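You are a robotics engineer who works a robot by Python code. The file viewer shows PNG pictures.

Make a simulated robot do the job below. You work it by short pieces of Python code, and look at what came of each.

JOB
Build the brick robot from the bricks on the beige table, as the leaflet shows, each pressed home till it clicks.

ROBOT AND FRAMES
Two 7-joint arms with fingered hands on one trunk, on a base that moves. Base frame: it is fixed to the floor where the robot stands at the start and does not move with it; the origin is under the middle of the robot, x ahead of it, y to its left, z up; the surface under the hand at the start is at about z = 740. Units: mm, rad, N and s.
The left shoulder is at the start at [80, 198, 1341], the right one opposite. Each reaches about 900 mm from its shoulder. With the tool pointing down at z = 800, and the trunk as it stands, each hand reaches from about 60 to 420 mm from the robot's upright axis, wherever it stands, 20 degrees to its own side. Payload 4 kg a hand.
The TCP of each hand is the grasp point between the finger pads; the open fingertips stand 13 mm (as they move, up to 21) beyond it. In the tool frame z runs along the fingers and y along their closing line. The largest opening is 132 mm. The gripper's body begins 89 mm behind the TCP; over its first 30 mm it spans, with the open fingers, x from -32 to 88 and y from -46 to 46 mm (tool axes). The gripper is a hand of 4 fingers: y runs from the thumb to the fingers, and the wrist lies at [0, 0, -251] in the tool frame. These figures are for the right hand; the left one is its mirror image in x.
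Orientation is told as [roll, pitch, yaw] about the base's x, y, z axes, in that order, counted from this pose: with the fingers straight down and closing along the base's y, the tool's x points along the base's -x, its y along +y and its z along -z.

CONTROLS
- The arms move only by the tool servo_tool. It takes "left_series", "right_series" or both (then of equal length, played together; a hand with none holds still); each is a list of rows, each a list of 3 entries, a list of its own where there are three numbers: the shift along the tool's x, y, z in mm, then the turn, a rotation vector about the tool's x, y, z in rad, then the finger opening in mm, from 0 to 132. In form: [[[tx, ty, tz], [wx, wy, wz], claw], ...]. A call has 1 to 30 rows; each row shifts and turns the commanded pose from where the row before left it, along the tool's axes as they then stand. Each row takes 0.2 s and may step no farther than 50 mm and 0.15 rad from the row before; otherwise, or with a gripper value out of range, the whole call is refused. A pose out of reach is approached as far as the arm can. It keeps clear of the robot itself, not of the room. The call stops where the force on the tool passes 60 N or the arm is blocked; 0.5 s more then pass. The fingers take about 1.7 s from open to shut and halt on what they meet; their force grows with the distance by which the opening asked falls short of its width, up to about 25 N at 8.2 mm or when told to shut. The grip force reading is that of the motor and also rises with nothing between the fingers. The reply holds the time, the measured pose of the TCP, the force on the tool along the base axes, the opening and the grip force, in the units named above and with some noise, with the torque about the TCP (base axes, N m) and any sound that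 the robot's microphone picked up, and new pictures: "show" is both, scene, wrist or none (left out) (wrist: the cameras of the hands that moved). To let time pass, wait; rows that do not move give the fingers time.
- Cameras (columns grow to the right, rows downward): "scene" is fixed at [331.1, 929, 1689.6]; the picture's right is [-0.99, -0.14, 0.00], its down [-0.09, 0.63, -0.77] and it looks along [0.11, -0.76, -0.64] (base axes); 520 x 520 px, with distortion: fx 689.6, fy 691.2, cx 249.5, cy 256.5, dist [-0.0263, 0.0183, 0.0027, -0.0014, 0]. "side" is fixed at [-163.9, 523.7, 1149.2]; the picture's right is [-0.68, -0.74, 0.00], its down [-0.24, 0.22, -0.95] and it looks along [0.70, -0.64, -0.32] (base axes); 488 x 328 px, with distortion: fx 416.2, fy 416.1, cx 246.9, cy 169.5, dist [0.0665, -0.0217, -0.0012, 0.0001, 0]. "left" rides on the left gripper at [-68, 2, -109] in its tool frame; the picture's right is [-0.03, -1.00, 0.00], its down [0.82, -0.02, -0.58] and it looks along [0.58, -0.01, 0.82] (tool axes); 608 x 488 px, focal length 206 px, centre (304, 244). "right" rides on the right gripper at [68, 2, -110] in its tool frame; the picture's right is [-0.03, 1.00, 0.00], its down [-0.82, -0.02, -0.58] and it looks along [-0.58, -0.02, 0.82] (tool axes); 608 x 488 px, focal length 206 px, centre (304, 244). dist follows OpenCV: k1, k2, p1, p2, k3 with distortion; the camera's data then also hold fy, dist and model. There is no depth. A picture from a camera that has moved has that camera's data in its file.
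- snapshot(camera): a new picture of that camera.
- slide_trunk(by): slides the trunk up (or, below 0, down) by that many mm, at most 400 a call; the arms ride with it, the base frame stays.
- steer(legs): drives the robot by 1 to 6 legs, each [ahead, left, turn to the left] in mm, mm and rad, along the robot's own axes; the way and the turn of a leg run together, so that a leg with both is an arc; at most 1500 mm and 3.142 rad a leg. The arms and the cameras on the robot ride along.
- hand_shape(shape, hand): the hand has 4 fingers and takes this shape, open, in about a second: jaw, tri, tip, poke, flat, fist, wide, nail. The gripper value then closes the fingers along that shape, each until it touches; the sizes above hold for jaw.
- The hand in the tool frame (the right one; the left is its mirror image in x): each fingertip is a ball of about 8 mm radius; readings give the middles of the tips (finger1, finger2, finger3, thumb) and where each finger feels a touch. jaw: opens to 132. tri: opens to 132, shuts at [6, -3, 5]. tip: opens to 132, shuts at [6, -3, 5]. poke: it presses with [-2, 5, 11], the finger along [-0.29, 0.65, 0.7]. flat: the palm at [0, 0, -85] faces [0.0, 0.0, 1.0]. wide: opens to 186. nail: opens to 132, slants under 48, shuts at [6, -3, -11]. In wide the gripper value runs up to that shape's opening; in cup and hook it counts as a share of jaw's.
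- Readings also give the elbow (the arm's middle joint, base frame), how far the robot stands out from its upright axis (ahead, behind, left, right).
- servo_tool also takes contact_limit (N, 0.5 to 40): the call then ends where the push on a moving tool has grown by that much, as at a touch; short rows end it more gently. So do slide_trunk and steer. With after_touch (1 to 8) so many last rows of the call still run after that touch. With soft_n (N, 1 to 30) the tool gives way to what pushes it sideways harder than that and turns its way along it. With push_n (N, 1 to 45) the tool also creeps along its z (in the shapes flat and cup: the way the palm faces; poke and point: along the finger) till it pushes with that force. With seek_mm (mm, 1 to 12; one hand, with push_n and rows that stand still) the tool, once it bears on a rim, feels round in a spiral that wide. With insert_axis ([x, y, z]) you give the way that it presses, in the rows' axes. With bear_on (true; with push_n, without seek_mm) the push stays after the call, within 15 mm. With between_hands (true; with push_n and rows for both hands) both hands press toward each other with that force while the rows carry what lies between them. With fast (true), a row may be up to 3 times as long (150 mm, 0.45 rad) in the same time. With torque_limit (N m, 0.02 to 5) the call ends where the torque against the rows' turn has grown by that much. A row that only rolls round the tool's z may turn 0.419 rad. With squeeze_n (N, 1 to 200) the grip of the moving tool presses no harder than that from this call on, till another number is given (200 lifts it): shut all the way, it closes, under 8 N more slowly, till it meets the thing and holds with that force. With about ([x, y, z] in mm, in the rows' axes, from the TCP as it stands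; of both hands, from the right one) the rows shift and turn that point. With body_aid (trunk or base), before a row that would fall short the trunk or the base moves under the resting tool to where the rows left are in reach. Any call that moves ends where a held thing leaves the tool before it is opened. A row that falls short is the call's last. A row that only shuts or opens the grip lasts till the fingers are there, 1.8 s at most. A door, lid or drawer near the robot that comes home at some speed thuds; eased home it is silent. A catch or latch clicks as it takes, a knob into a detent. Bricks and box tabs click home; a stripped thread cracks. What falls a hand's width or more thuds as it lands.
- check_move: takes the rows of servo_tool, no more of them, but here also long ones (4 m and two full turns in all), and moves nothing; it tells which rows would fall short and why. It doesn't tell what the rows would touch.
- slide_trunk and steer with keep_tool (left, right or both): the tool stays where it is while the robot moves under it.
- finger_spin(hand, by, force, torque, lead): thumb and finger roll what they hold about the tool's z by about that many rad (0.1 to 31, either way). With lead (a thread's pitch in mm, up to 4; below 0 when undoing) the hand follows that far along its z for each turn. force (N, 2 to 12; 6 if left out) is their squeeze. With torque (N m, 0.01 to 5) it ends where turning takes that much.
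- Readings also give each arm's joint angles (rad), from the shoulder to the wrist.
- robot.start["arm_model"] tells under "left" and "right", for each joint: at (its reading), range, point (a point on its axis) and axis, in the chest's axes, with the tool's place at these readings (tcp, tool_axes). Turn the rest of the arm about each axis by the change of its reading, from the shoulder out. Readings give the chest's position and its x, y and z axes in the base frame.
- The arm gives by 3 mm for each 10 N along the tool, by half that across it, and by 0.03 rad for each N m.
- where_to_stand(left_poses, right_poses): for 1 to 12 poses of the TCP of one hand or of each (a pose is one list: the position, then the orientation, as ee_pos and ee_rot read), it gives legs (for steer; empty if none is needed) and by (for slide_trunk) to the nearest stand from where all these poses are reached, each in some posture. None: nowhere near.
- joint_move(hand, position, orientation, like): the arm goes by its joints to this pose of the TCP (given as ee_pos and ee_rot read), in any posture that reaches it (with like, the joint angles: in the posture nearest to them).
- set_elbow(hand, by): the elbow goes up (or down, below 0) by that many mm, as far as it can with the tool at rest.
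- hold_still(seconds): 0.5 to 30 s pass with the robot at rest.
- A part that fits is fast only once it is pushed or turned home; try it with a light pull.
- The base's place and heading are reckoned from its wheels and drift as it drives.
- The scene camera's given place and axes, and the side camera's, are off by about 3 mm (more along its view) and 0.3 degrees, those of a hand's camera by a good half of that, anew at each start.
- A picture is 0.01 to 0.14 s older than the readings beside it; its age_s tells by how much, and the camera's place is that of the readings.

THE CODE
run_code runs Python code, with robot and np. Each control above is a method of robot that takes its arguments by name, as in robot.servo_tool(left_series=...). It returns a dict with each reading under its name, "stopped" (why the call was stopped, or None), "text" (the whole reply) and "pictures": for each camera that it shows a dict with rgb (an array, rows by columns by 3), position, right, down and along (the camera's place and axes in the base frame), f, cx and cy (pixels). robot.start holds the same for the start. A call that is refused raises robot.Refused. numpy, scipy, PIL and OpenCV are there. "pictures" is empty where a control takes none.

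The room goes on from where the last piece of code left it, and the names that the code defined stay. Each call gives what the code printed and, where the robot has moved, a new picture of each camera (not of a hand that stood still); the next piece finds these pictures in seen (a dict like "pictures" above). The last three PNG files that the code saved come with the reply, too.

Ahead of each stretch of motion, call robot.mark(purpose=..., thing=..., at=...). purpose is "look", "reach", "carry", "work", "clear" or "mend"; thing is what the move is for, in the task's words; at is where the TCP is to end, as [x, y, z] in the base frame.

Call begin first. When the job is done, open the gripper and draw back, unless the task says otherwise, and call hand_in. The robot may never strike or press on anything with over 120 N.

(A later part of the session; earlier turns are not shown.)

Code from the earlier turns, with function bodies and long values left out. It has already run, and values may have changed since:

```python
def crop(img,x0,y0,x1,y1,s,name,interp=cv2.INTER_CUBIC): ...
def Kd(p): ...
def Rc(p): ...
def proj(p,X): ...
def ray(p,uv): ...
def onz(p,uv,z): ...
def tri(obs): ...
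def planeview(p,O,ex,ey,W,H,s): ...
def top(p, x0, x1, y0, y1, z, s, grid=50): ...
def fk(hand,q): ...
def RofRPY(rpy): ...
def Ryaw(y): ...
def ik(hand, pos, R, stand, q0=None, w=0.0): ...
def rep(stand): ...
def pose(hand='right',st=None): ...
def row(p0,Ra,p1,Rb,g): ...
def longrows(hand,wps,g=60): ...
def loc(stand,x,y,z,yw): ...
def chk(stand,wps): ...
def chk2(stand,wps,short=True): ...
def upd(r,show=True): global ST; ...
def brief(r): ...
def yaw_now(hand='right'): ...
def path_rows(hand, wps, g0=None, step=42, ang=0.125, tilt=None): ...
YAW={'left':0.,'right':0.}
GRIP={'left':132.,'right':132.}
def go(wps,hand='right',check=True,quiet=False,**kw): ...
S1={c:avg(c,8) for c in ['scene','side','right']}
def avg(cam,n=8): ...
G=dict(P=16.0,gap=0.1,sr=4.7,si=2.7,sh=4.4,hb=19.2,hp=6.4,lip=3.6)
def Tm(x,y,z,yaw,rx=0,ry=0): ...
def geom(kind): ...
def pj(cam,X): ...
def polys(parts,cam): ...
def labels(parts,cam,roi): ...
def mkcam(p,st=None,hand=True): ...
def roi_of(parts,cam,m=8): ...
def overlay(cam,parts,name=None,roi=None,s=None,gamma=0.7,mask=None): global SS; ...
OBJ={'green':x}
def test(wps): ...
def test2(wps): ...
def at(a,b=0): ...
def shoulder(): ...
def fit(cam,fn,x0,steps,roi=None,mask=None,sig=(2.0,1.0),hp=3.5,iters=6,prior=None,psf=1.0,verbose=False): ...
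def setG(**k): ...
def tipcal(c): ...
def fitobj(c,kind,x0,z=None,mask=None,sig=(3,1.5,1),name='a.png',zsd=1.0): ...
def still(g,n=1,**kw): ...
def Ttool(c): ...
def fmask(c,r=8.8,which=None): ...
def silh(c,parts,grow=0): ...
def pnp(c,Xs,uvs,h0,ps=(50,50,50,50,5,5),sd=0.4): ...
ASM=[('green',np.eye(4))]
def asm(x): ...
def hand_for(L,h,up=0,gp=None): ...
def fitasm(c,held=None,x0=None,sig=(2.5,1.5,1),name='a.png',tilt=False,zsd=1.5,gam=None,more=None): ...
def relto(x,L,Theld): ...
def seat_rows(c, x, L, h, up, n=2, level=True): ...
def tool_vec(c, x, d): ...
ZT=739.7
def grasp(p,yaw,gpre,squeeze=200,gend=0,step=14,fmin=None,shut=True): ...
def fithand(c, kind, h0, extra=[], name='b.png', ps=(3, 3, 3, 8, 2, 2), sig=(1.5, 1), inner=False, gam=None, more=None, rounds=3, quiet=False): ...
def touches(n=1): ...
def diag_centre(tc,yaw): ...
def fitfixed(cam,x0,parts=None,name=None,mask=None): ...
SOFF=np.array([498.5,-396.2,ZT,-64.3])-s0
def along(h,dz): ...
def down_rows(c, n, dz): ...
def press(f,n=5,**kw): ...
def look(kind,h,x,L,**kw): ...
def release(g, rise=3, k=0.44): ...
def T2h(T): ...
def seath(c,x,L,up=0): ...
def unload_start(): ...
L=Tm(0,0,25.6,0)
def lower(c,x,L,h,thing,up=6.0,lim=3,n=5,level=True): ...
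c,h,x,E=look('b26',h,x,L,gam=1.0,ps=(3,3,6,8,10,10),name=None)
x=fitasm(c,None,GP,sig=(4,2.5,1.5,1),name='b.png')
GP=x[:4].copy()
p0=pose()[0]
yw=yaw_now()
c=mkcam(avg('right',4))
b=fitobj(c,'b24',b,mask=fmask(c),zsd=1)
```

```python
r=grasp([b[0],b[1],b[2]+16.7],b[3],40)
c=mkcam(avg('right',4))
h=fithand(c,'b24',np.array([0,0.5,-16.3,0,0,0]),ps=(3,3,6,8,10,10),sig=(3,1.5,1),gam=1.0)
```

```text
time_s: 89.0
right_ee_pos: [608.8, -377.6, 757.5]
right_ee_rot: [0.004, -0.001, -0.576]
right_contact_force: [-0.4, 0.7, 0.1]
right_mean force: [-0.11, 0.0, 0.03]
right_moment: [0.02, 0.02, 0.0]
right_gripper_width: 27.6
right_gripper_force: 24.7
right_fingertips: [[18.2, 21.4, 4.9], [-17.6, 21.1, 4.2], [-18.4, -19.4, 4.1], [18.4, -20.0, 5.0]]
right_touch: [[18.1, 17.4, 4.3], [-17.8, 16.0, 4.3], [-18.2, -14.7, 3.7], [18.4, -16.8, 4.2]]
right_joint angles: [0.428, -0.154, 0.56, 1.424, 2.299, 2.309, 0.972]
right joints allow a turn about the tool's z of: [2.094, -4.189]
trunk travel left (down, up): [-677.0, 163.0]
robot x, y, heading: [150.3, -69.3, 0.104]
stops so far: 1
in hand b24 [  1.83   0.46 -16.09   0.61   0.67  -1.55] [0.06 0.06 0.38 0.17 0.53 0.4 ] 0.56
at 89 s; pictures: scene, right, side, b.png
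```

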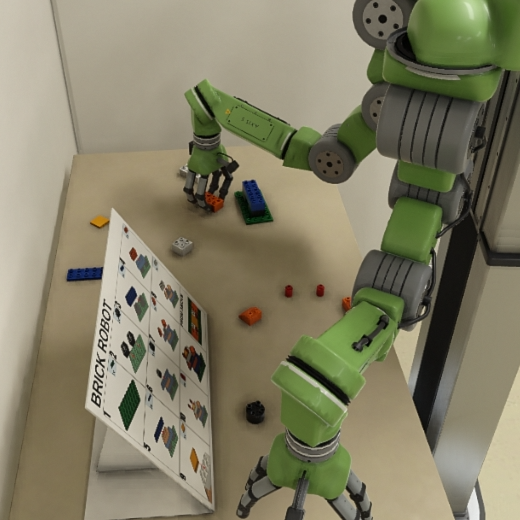

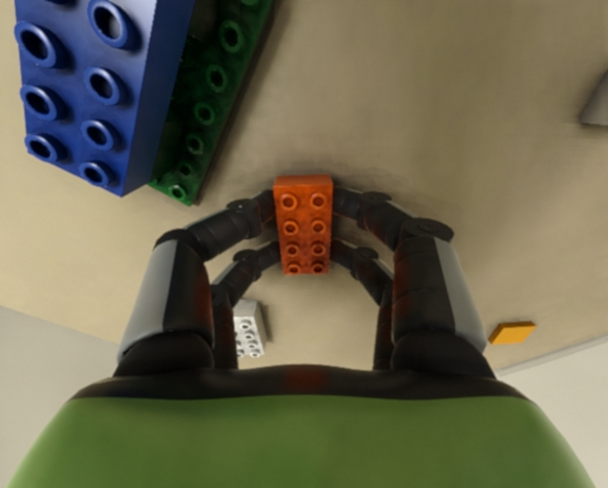

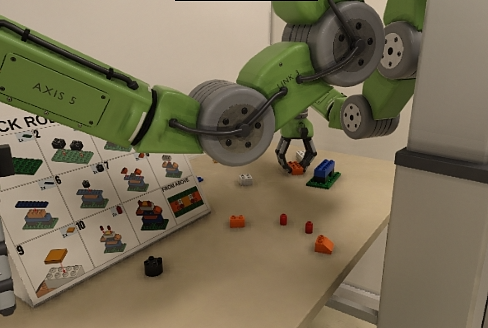

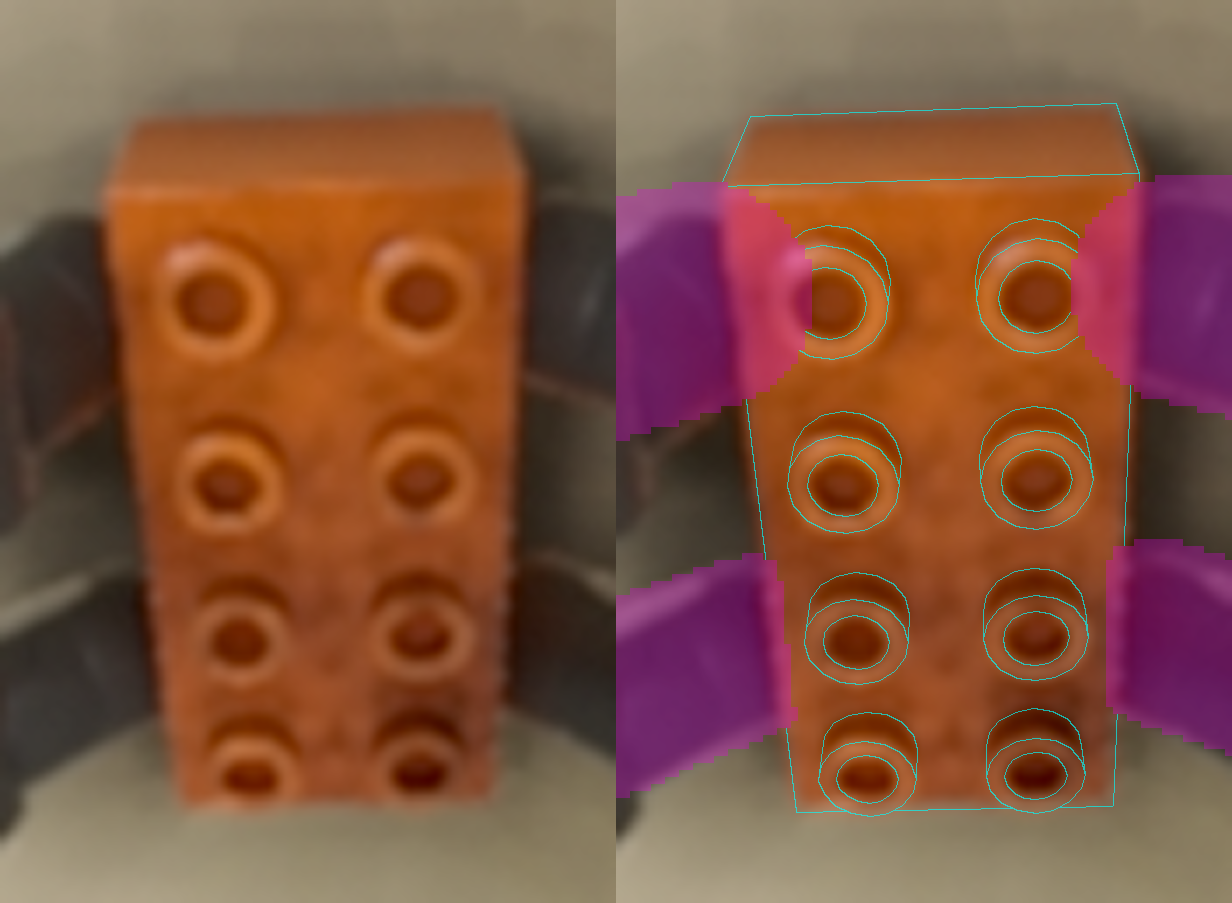

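```python
def debias(h):
    hh=np.array(h,float); ht=19.2; top=(Tm(*hh)@[0,0,ht*0.6,1])[:3]
    hh[4]=0.7*(hh[4]-0.6); hh[5]=0.7*(hh[5]+0.5); hh[:3]=top-Tm(0,0,0,*hh[3:])[:3,:3]@[0,0,ht*0.6]; return hh
L=Tm(0,0,44.8,0); hh=debias(h)
p,yw,tl=hand_for(L,hh,10); print(p,yw,tl)
robot.mark(purpose='carry',thing='orange 2x4 brick, onto the blue brick',at=[float(v) for v in hand_for(L,hh)[0]])
p0=pose()[0]
r=go([(p0[0]-3,p0[1],790,b[3]-2,0),(572,-380,822,-48,0),(p[0]+14,p[1],p[2]+10,yw+3,0),(*p,yw,0)],step=30,tilt=tl)
c=mkcam(avg('right',4))
h=fithand(c,'b24',h,ps=(3,3,6,8,10,10),gam=1.0)
held=('b24',Ttool(c)@Tm(*h),1e4)
x=fitasm(c,held,sig=(4,2.5,1.5,1)); x=fitasm(c,held,x); E=relto(x,L,held[1])
```

```text
[ 504.19 -382.97  811.14] -69.18729817939298 [-0.    0.01]
time_s: 91.1
right_ee_pos: [504.2, -384.7, 812.1]
right_ee_rot: [0.004, 0.007, -1.205]
right_contact_force: [-0.2, -0.1, -0.1]
right_moment: [-0.01, -0.02, 0.02]
right_gripper_width: 27.7
right_gripper_force: 25.0
right_fingertips: [[18.2, 21.4, 4.9], [-17.6, 21.1, 4.2], [-18.4, -19.4, 4.1], [18.4, -20.0, 5.0]]
right_touch: [[18.5, 16.7, 4.4], [-18.5, 15.7, 3.8], [-18.6, -13.9, 4.3], [17.6, -16.0, 5.4]]
right_joint angles: [0.571, -0.496, 0.719, 1.78, 2.018, 2.679, 1.176]
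right joints allow a turn about the tool's z of: [1.92, -1.396]
trunk travel left (down, up): [-677.0, 163.0]
robot x, y, heading: [150.3, -69.3, 0.104]
stops so far: 1
in hand b24 [  1.53   0.32 -15.98   0.41   0.44  -1.  ] [0.07 0.08 0.42 0.23 0.71 0.45] 0.67
asm [ 506.22 -383.78  740.8   -68.31    0.23    0.01] [0.16 0.12 0.58 0.18 0.15 0.16] 0.85
asm [ 506.22 -383.73  741.34  -68.24    0.24   -0.02] [0.17 0.12 0.49 0.18 0.15 0.17] 0.84
held rel. to its seat: xyz [ 1.6  -1.64  9.98] rpy deg [ 0.43 -0.58 -0.4 ]
at 91 s; pictures: scene, right, side, b.png, a.png
```

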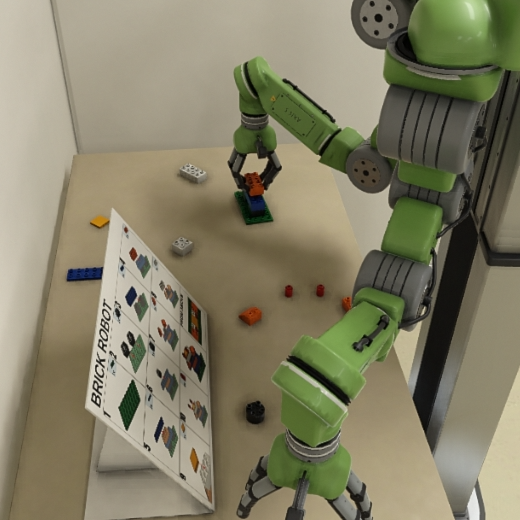

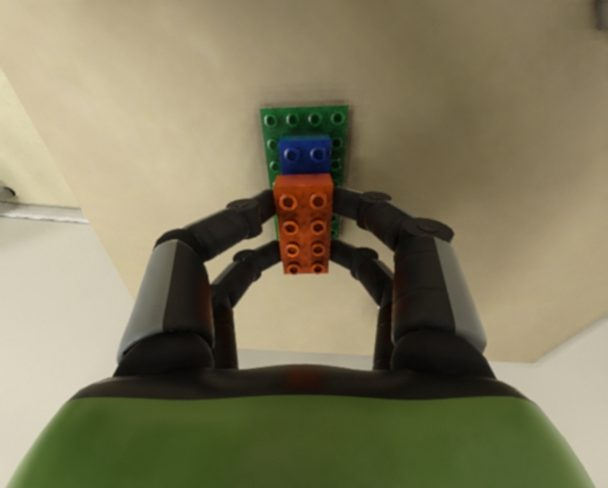

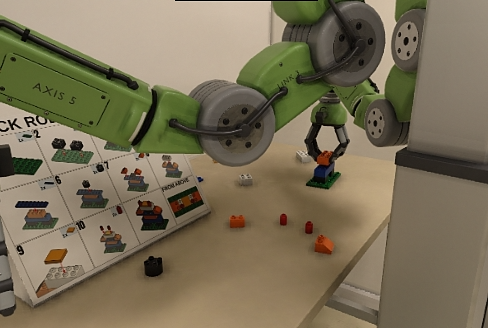

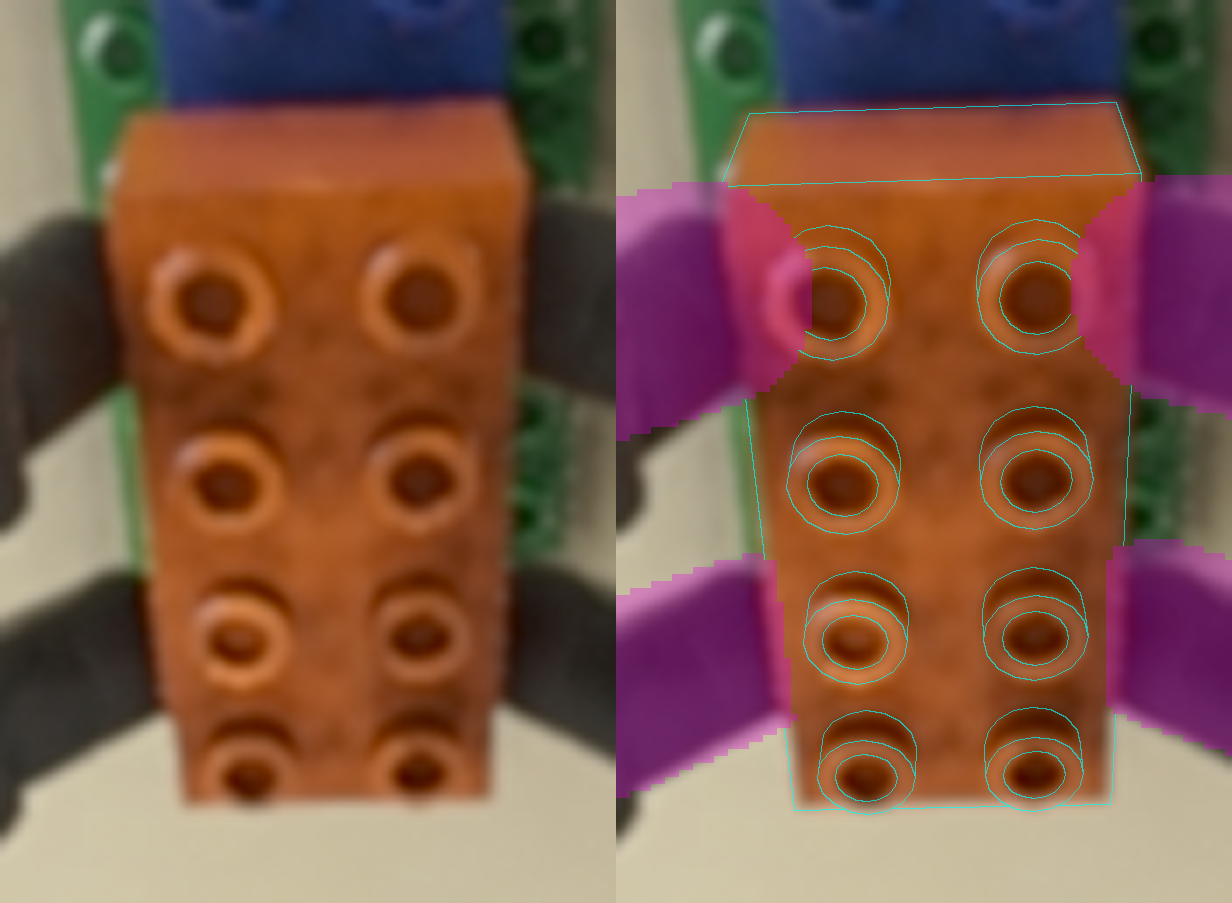

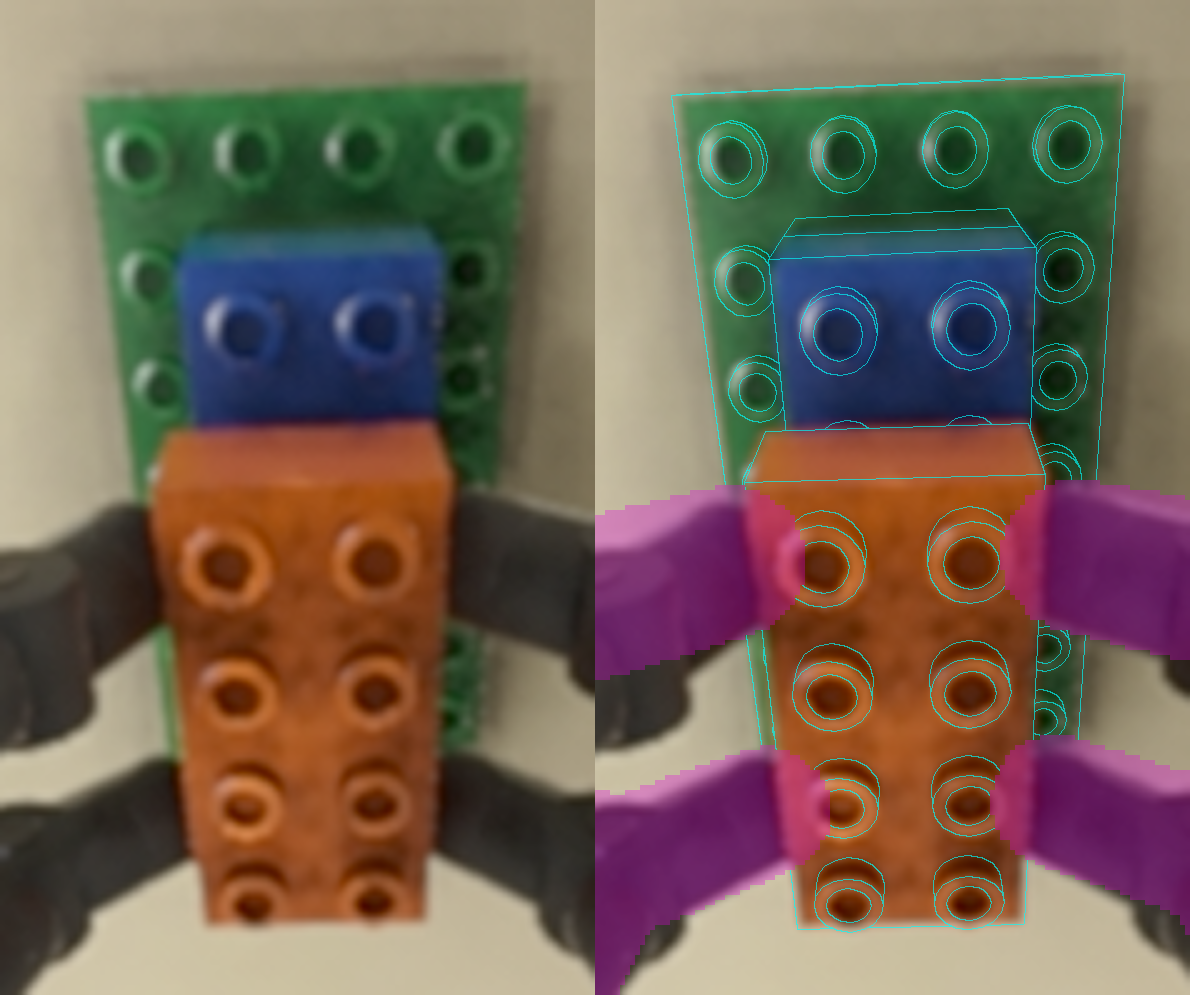

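```python
r=lower(c,x,L@Tm(0.2,0,0,0),h,'orange 2x4 brick, press onto the blue brick')
c,h,x,E=look('b24',h,x,L,gam=1.0,ps=(3,3,6,8,10,10),name=None)
if np.hypot(E[0,3]-0.3,E[1,3]-0.2)<0.9 and E[2,3]<4.2:
    r=press(35,6)
    c,h,x,E=look('b24',h,x,L,gam=1.0,ps=(3,3,6,8,10,10),name=None)
```

```text
correction [1.39 1.61 3.99] [ 0.    0.   -0.39]
time_s: 92.7
right_ee_pos: [504.4, -381.6, 803.9]
right_ee_rot: [0.0, 0.006, -1.195]
right_contact_force: [-0.4, -0.5, 2.6]
right_moment: [-0.01, -0.01, 0.03]
right_gripper_width: 27.7
right_gripper_force: 25.4
right_fingertips: [[18.2, 21.4, 4.9], [-17.6, 21.1, 4.2], [-18.4, -19.4, 4.1], [18.4, -20.0, 5.0]]
right_touch: [[18.2, 16.6, 4.8], [-17.9, 16.3, 4.2], [-18.5, -15.2, 4.4], [18.4, -16.4, 5.8]]
right_joint angles: [0.56, -0.478, 0.677, 1.789, 2.044, 2.648, 1.206]
right joints allow a turn about the tool's z of: [1.92, -2.269]
trunk travel left (down, up): [-681.0, 159.0]
robot x, y, heading: [150.3, -69.3, 0.104]
stops so far: 1
stopped in row 6 (right hand): the force on the tool changed by as much as was asked; the commanded pose now lies on the row's line, as far along as the tool got
in hand b24 [  1.66   0.39 -15.97   0.48   0.6   -1.11] [0.08 0.09 0.46 0.24 0.74 0.48] 0.69
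asm [ 505.07 -383.51  739.83  -68.39    0.16   -0.11] [0.17 0.12 0.59 0.18 0.15 0.17] 0.87
held rel. to its seat: xyz [-0.37  0.6   3.28] rpy deg [ 0.44 -0.65  0.4 ]
time_s: 94.0
right_ee_pos: [505.4, -381.6, 798.8]
right_ee_rot: [0.008, 0.001, -1.195]
right_contact_force: [-4.7, -0.9, 34.6]
right_mean force: [-2.63, -0.01, 21.43]
right_moment: [0.09, 0.14, -0.05]
right_gripper_width: 29.0
right_gripper_force: 24.8
right_fingertips: [[18.0, 20.3, 3.7], [-17.6, 21.1, 4.2], [-18.4, -19.4, 4.1], [18.2, -19.3, 3.5]]
right_touch: [[17.9, 16.0, 3.5], [-17.9, 15.8, 3.5], [-18.2, -14.1, 3.5], [18.3, -16.2, 4.2]]
right_joint angles: [0.562, -0.45, 0.625, 1.799, 2.084, 2.601, 1.243]
right joints allow a turn about the tool's z of: [1.92, -3.142]
trunk travel left (down, up): [-681.0, 159.0]
robot x, y, heading: [150.3, -69.3, 0.104]
heard: click
stops so far: 1
in hand b24 [  1.59   0.26 -14.44   0.4    0.2   -0.7 ] [0.08 0.09 0.52 0.26 0.76 0.54] 0.71
asm [ 506.08 -382.49  740.55  -68.03    0.16   -0.09] [0.17 0.11 0.52 0.18 0.15 0.16] 0.87
held rel. to its seat: xyz [ 0.57  0.19 -0.99] rpy deg [ 0.5  -0.55 -0.04]
at 94 s; pictures: scene, right, side, a.png
```

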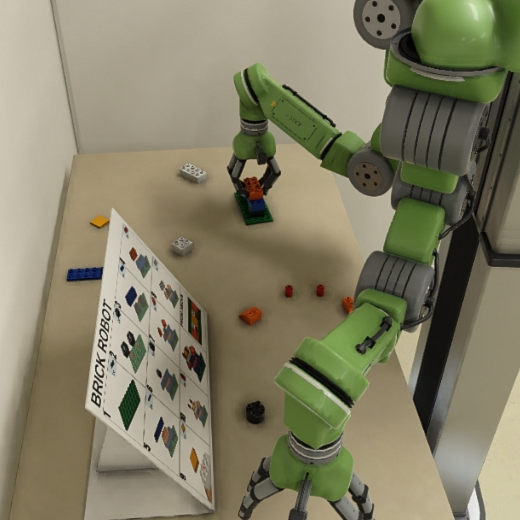

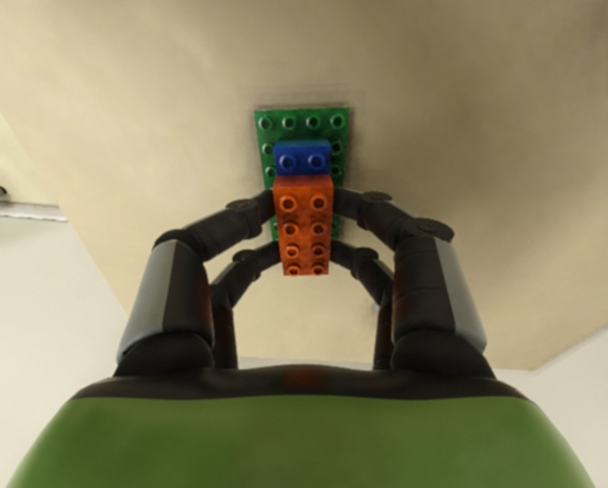

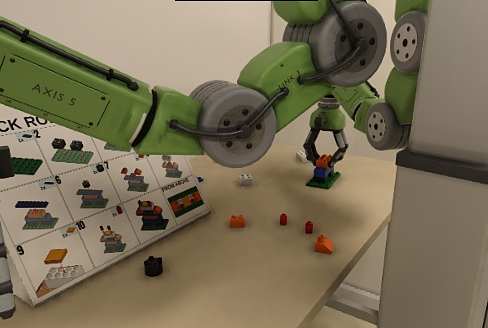

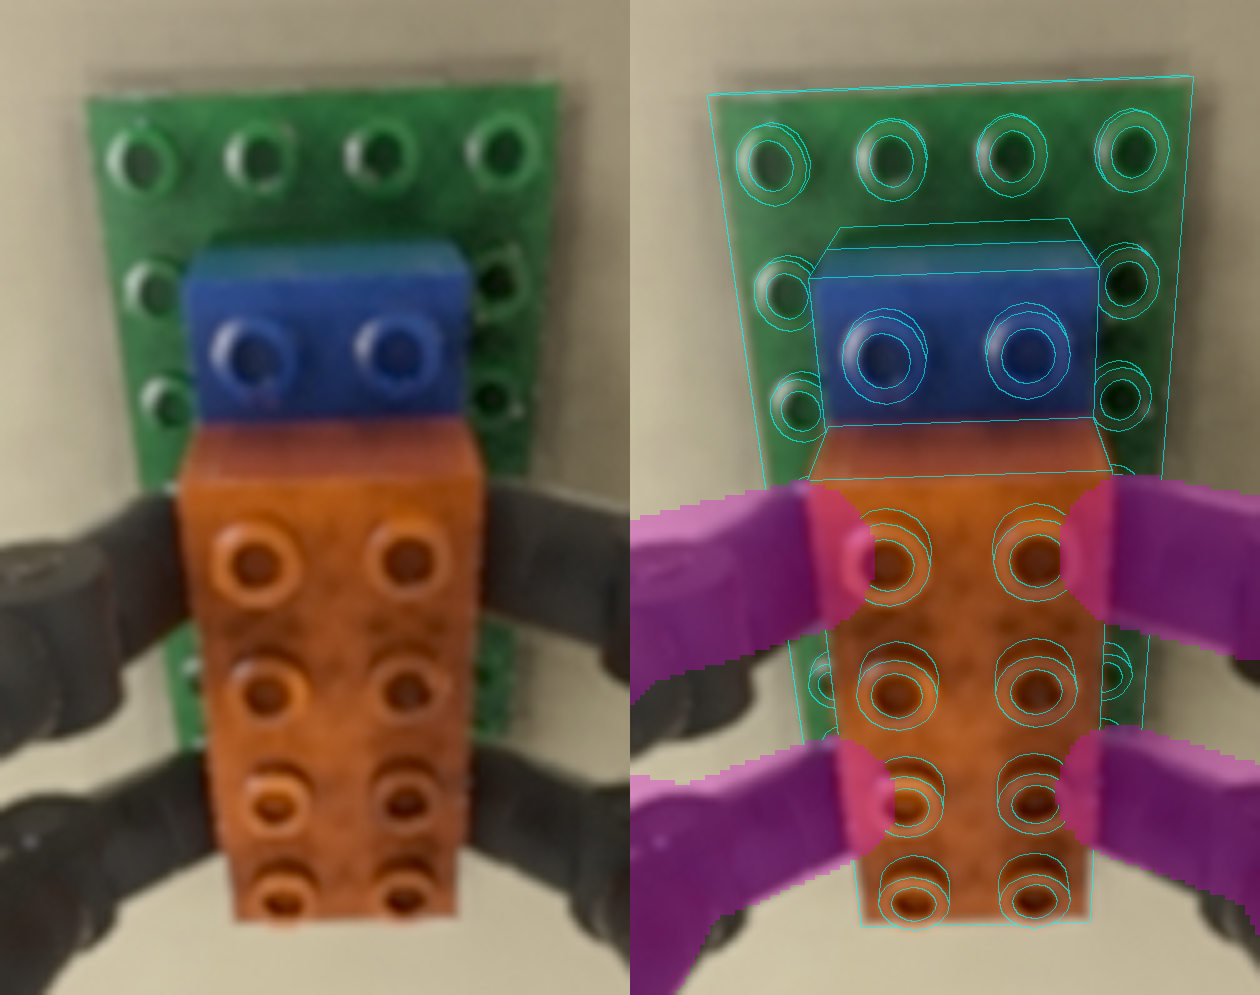

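```python
ASM.append(('b24',L)); GP=np.r_[x[0],x[1],ZT,x[3]]
m=np.ones((520,520),bool); m[:,99:]=0
s,e=fitfixed(S1['scene'],[797,-97,740,12],lambda x:[('p28',Tm(*x))],name='b.png',mask=m); print(s,e,s+SOFF)
b=s+SOFF
print(test2([(520,-370,840,-60),(700,-190,810,-10),(b[0],b[1],785,b[3]),(b[0],b[1],750,b[3])]))
```

```text
[798.96 -99.83 740.    13.39] 0.296810418148095 [ 792.36 -100.89  739.7    13.21]
every row is in reach
at 94 s; pictures: scene, side, b.png
```

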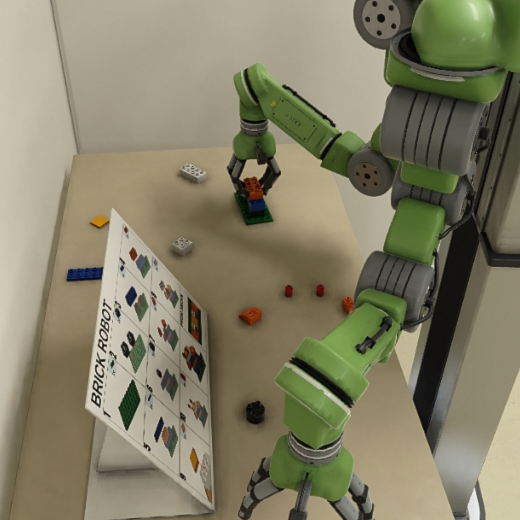

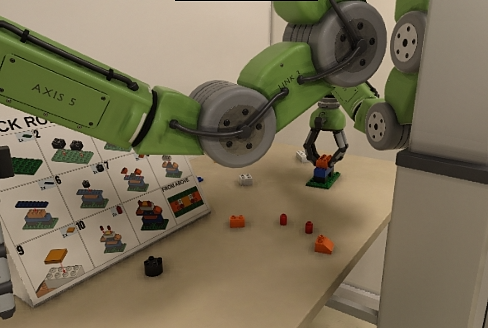

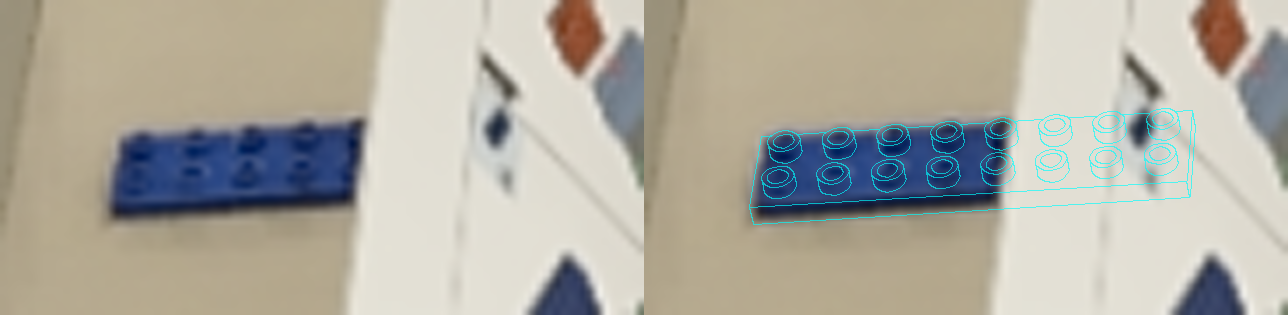

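```python
robot.mark(purpose='clear',thing='orange 2x4 brick',at=[505,-382,830])
r=release(46,rise=2)
c=mkcam(avg('right',2)); x=fitasm(c,None,GP,sig=(4,2.5,1.5,1),name=None); GP=np.r_[x[0],x[1],ZT,x[3]]
robot.mark(purpose='reach',thing='blue 2x8 plate',at=[float(b[0]),float(b[1]),752])
p0=pose()[0]; yw=yaw_now()
r=go([(p0[0]+1,p0[1],p0[2]+24,yw,48),(545,-360,836,-55,50),(680,-245,822,-16,50),(775,-128,795,8,50),(b[0],b[1],778,b[3],50)],step=40)
c=mkcam(avg('right',4))
b=fitobj(c,'p28',b,mask=fmask(c),zsd=1.5)
```

```text
time_s: 96.5
right_ee_pos: [504.7, -380.3, 801.5]
right_ee_rot: [-0.002, 0.013, -1.195]
right_contact_force: [-0.1, -0.4, 0.2]
right_moment: [0.04, -0.02, 0.02]
right_gripper_width: 45.2
right_gripper_force: 0.2
right_fingertips: [[18.3, 31.2, 6.4], [-18.0, 30.4, 6.7], [-18.1, -30.0, 5.5], [17.9, -30.0, 5.2]]
right_joint angles: [0.56, -0.469, 0.667, 1.787, 2.042, 2.649, 1.204]
right joints allow a turn about the tool's z of: [1.92, -2.443]
trunk travel left (down, up): [-681.0, 159.0]
robot x, y, heading: [150.3, -69.3, 0.104]
stops so far: 1
asm [ 505.98 -381.36  739.42  -67.88    0.29   -0.08] [0.11 0.09 0.17 0.1  0.1  0.11] 0.7
time_s: 100.3
right_ee_pos: [793.1, -102.9, 777.0]
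right_ee_rot: [-0.005, 0.0, 0.227]
right_contact_force: [0.1, 0.0, -0.2]
right_moment: [-0.02, 0.01, 0.01]
right_gripper_width: 48.6
right_gripper_force: 0.1
right_fingertips: [[17.8, 33.1, 6.1], [-18.1, 32.3, 6.5], [-18.1, -33.0, 5.0], [17.7, -32.2, 4.8]]
right_joint angles: [-0.18, 0.686, 0.182, 0.707, 2.52, 1.916, 1.004]
right joints allow a turn about the tool's z of: [1.92, -4.014]
trunk travel left (down, up): [-681.0, 159.0]
robot x, y, heading: [150.3, -69.3, 0.104]
stops so far: 1
p28 [ 792.06 -101.11  739.79   13.8 ] [0.07 0.05 0.18 0.08] 0.62 in tool [ 0.61  2.16 37.2 ] dyaw 0.79
at 100 s; pictures: scene, right, side, a.png
```

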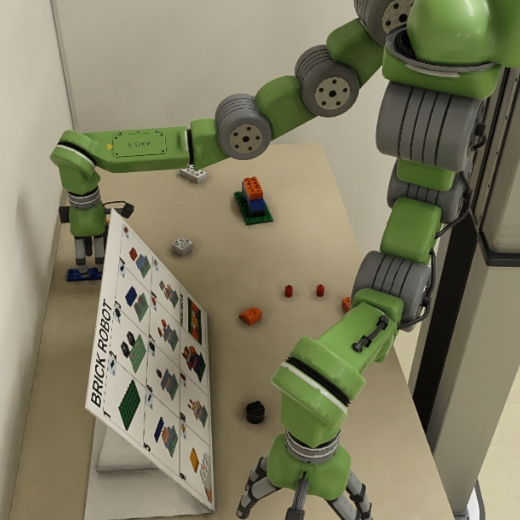

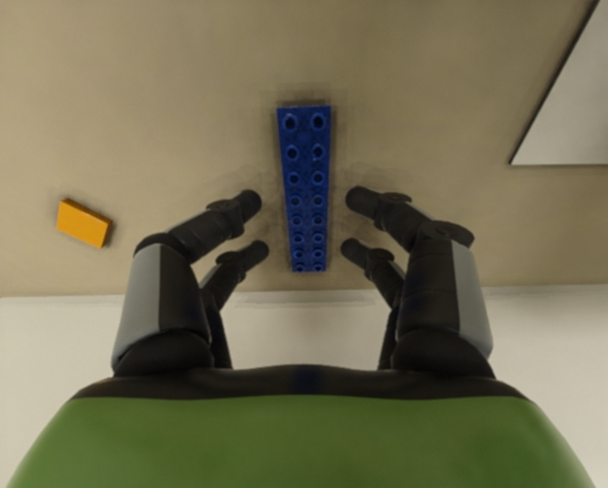

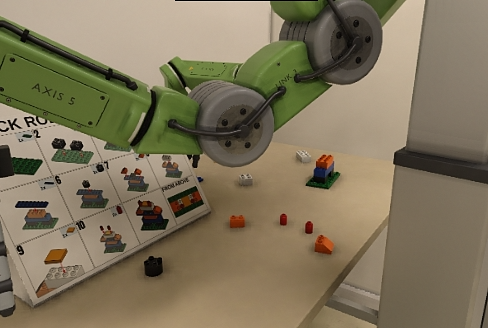

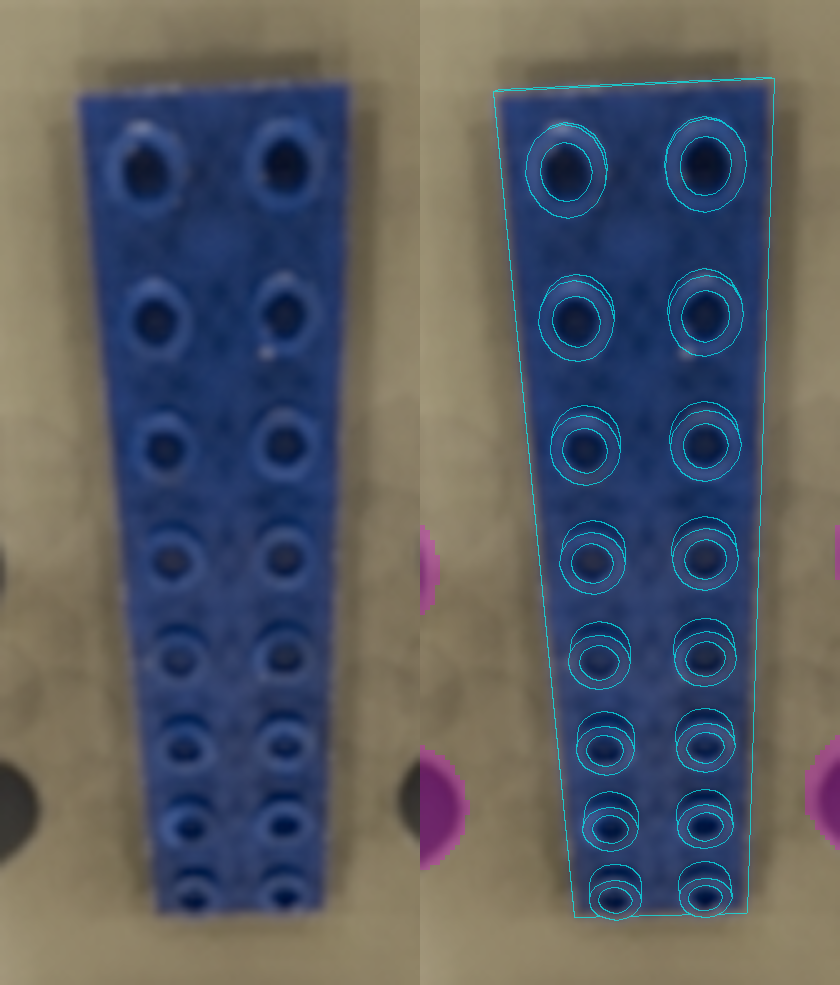

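```python
t0=[840.7,-272,739.7,-27.7,6.4]
xx,sd,e=fit(c,lambda x:setG(hp=x[4])+[('tile',Tm(*x[:4]))],t0,[.4,.4,.4,1,.4],sig=(4,2,1),psf=.85,prior=(t0,[30,30,0.7,20,5]));print(xx,sd,e)
overlay(c,[('tile',Tm(*xx[:4]))],'b.png'); G['hp']=6.4; OBJ['tile']=xx[:4]
rows=path_rows('right',[(b[0],b[1],b[2]+18,b[3],41)],step=14); YAW['right']=b[3]; GRIP['right']=41
r=upd(robot.servo_tool(right_series=rows),False)
r=upd(robot.servo_tool(right_series=[[[0,0,2.],[0,0,0],41]]*5,contact_limit=4))
c=mkcam(avg('right',4))
b=fitobj(c,'p28',b,mask=fmask(c),zsd=1.5)
```

```text
[ 843.54 -272.89  738.56  -26.53    7.62] [0.28 0.38 0.44 0.39 0.19] 0.4771730984515949
time_s: 102.8
right_ee_pos: [792.8, -101.3, 754.6]
right_ee_rot: [0.002, 0.002, 0.247]
right_contact_force: [1.1, -0.2, -0.2]
right_moment: [0.0, -0.01, 0.0]
right_gripper_width: 40.9
right_gripper_force: 0.0
right_fingertips: [[18.1, 28.6, 5.2], [-17.0, 29.5, 5.1], [-18.1, -29.0, 4.0], [18.0, -27.8, 5.4]]
right_joint angles: [-0.178, 0.728, 0.11, 0.686, 2.562, 1.843, 1.021]
right joints allow a turn about the tool's z of: [1.92, -4.014]
trunk travel left (down, up): [-678.0, 162.0]
robot x, y, heading: [150.3, -69.3, 0.104]
stops so far: 1
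stopped in row 5 (right hand): the force on the tool changed by as much as was asked; the commanded pose now lies on the row's line, as far along as the tool got
p28 [ 791.49 -100.93  740.11   13.97] [0.05 0.04 0.12 0.06] 0.61 in tool [ 1.15  0.65 14.5 ] dyaw -0.18
at 103 s; pictures: scene, right, side, b.png, a.png
```

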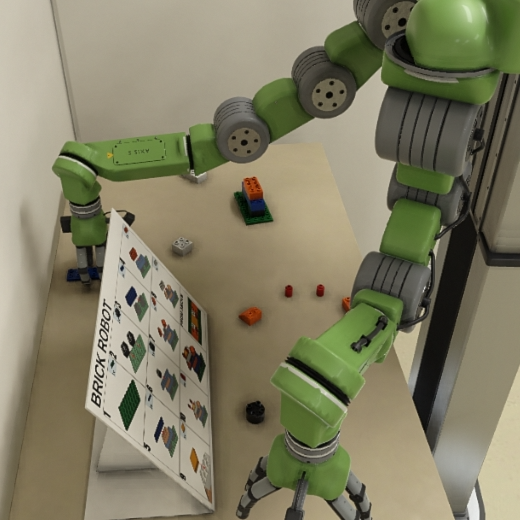

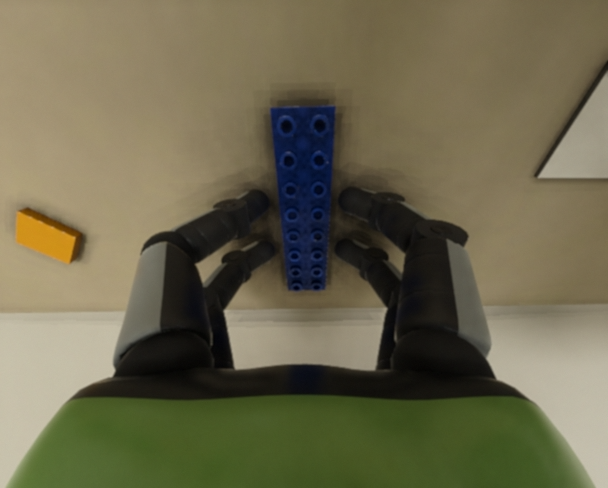

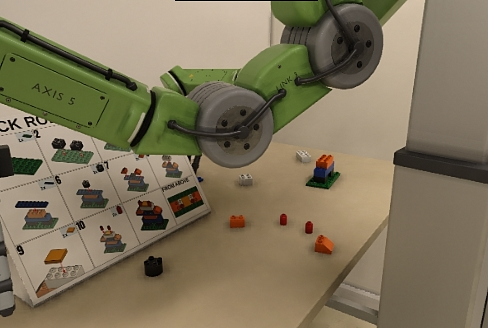

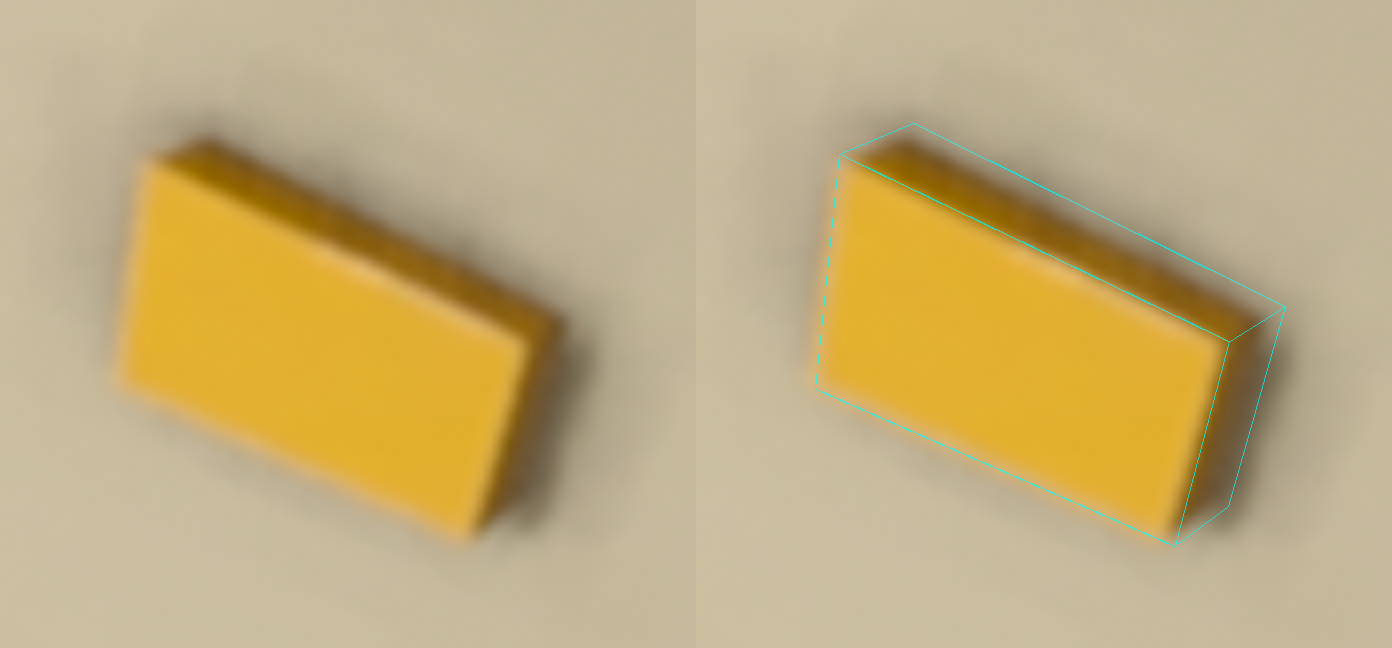

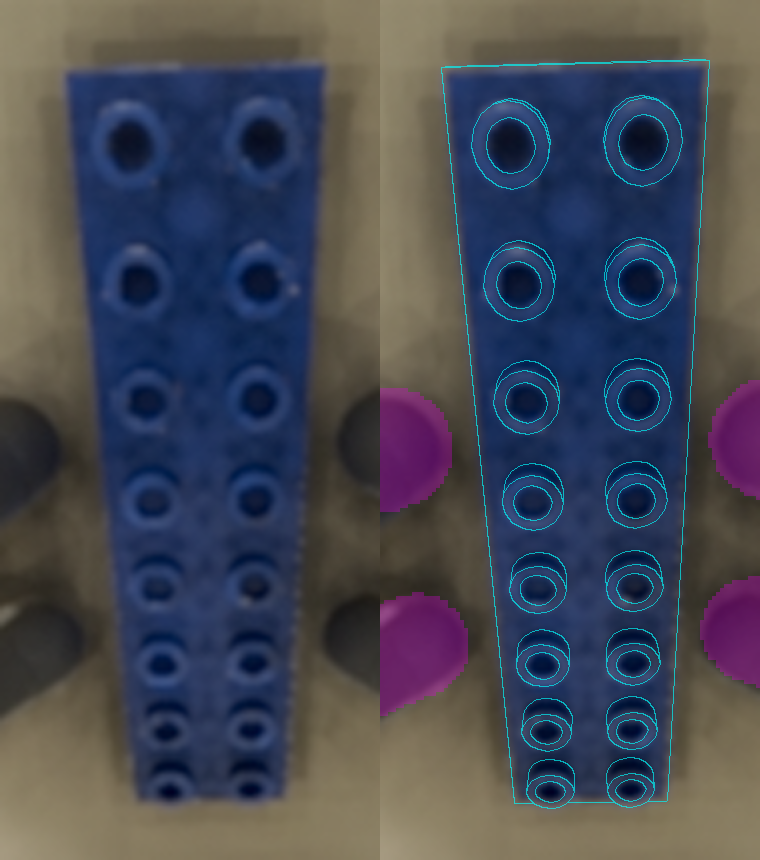

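```python
GRIP['right']=0
r=upd(robot.servo_tool(right_series=[[[0,0,0],[0,0,0],41]]*2+[[[0,0,0],[0,0,0],0]]*3,push_n=3))
for i in range(3):
    if r['right_gripper_force']>20: break
    r=upd(robot.hold_still(seconds=0.5))
c=mkcam(avg('right',4))
h=fithand(c,'p28',np.array([-1,0.6,-13,0,0,0]),ps=(3,3,6,8,10,10),sig=(3,1.5,1),gam=1.0)
```

```text
time_s: 104.8
right_ee_pos: [792.8, -99.8, 756.4]
right_ee_rot: [0.004, -0.001, 0.246]
right_contact_force: [0.3, 0.0, 5.3]
right_mean force: [-0.22, 0.16, 3.52]
right_moment: [0.01, -0.03, 0.0]
right_gripper_width: 26.3
right_gripper_force: 5.1
right_fingertips: [[17.8, 19.6, 4.7], [-18.1, 20.4, 5.2], [-18.2, -19.3, 3.3], [18.0, -19.0, 3.7]]
right_touch: [[18.8, 16.0, 8.2], [-18.2, 15.7, 9.0], [-17.4, -14.9, 9.4], [17.6, -14.3, 8.9]]
right_joint angles: [-0.178, 0.728, 0.112, 0.686, 2.562, 1.843, 1.021]
right joints allow a turn about the tool's z of: [1.92, -4.014]
trunk travel left (down, up): [-678.0, 162.0]
robot x, y, heading: [150.3, -69.3, 0.104]
stops so far: 1
time_s: 105.3
right_ee_pos: [793.3, -99.7, 755.9]
right_ee_rot: [0.004, -0.002, 0.245]
right_contact_force: [0.0, 0.9, 6.9]
right_mean force: [-0.69, 0.6, 6.0]
right_moment: [0.01, 0.03, -0.06]
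right_gripper_width: 24.5
right_gripper_force: 6.9
right_fingertips: [[18.0, 16.4, 3.8], [-18.2, 17.5, 3.9], [-17.4, -17.9, 4.4], [18.2, -14.5, 3.7]]
right_touch: [[19.8, 16.5, 10.8], [-18.0, 15.2, 11.0], [-18.5, -16.0, 12.0], [19.3, -13.6, 10.0]]
right_joint angles: [-0.178, 0.728, 0.112, 0.688, 2.562, 1.847, 1.021]
trunk travel left (down, up): [-678.0, 162.0]
robot x, y, heading: [150.3, -69.3, 0.104]
stops so far: 1
time_s: 105.8
right_ee_pos: [793.4, -99.9, 756.2]
right_ee_rot: [0.002, -0.002, 0.245]
right_contact_force: [-0.5, 0.0, 7.4]
right_mean force: [-0.57, 0.72, 7.32]
right_moment: [-0.04, 0.06, -0.05]
right_gripper_width: 22.5
right_gripper_force: 10.3
right_fingertips: [[18.1, 18.1, 3.2], [-18.2, 17.5, 3.9], [-17.6, -16.2, 3.7], [18.2, -14.1, 2.4]]
right_touch: [[20.0, 16.2, 11.8], [-17.0, 16.1, 11.7], [-18.9, -16.1, 12.9], [18.1, -14.7, 11.3]]
right_joint angles: [-0.178, 0.73, 0.112, 0.686, 2.56, 1.847, 1.021]
trunk travel left (down, up): [-678.0, 162.0]
robot x, y, heading: [150.3, -69.3, 0.104]
stops so far: 1
time_s: 106.3
right_ee_pos: [793.4, -99.9, 756.2]
right_ee_rot: [0.002, -0.001, 0.245]
right_contact_force: [-0.2, 0.4, 8.6]
right_mean force: [-1.06, 0.9, 7.73]
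right_moment: [0.0, 0.03, -0.05]
right_gripper_width: 22.4
right_gripper_force: 14.5
right_fingertips: [[18.1, 17.0, 4.3], [-18.2, 17.5, 3.9], [-17.6, -16.2, 3.7], [18.2, -14.1, 2.4]]
right_touch: [[20.4, 17.0, 11.6], [-17.3, 16.2, 12.0], [-18.7, -16.0, 11.3], [17.5, -15.8, 12.0]]
right_joint angles: [-0.178, 0.73, 0.112, 0.686, 2.56, 1.847, 1.021]
trunk travel left (down, up): [-678.0, 162.0]
robot x, y, heading: [150.3, -69.3, 0.104]
stops so far: 1
in hand p28 [ -0.94   0.14 -17.6   -0.17   0.3   -0.49] [0.05 0.05 0.19 0.08 0.51 0.24] 0.63
at 106 s; pictures: scene, right, side, b.png
```

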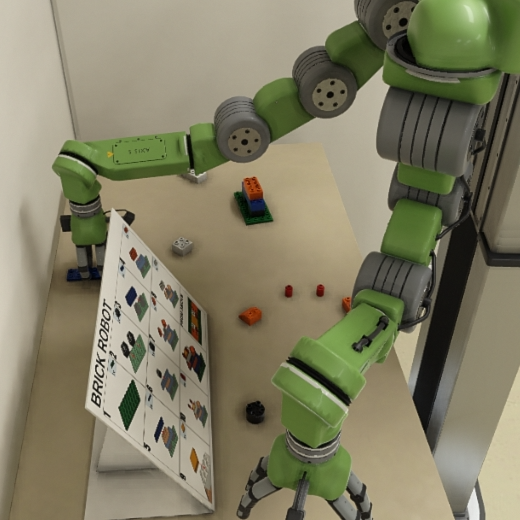

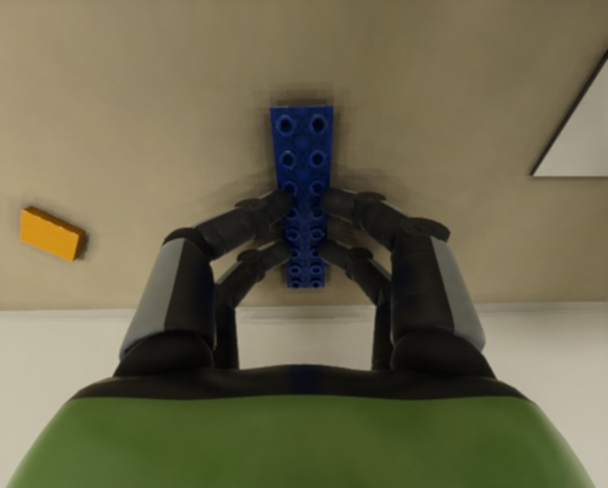

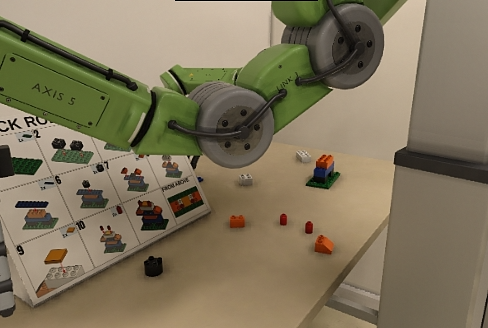

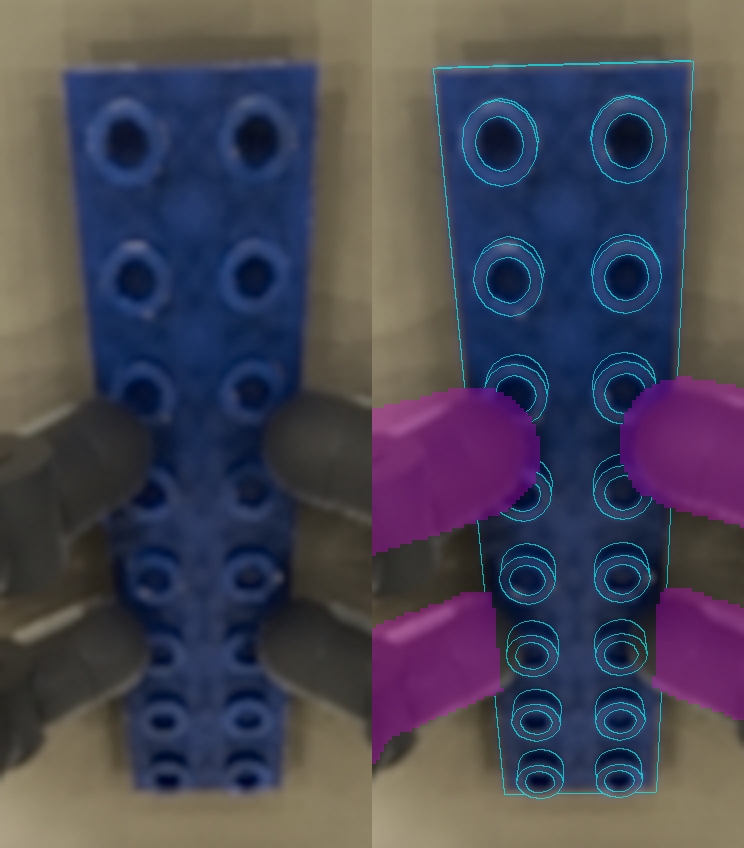

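```python
robot.mark(purpose='mend',thing='blue 2x8 plate, grip anew with the nails',at=[792,-100,752])
r=upd(robot.servo_tool(right_series=[[[0,0,-7],[0,0,0],36],[[0,0,-9],[0,0,0],42]]),False)
r=upd(robot.hand_shape(shape='nail',hand='right'),False)
r=still(42,1)
c=mkcam(avg('right',4))
b=fitobj(c,'p28',b,mask=fmask(c),zsd=1.5,name=None)
crop(c['rgb'],200,90,410,330,4,'a.png')
```

```text
time_s: 110.7
right_ee_pos: [792.2, -102.0, 768.5]
right_ee_rot: [0.004, 0.001, 0.245]
right_contact_force: [-0.9, 0.5, -1.6]
right_mean force: [0.03, 0.0, -0.09]
right_moment: [0.0, 0.0, 0.01]
right_gripper_width: 40.9
right_gripper_force: 0.0
right_fingertips: [[18.5, 28.8, -10.1], [-17.9, 28.1, -10.6], [-17.8, -28.2, -11.8], [17.8, -28.8, -11.6]]
right_joint angles: [-0.178, 0.696, 0.155, 0.721, 2.527, 1.915, 0.986]
right joints allow a turn about the tool's z of: [1.92, -4.014]
trunk travel left (down, up): [-678.0, 162.0]
robot x, y, heading: [150.3, -69.3, 0.104]
stops so far: 1
p28 [ 791.11 -102.43  740.09   14.45] [0.07 0.05 0.16 0.08] 0.62 in tool [ 1.13 -0.26 28.41] dyaw 0.42
at 111 s; pictures: scene, right, side, a.png
```

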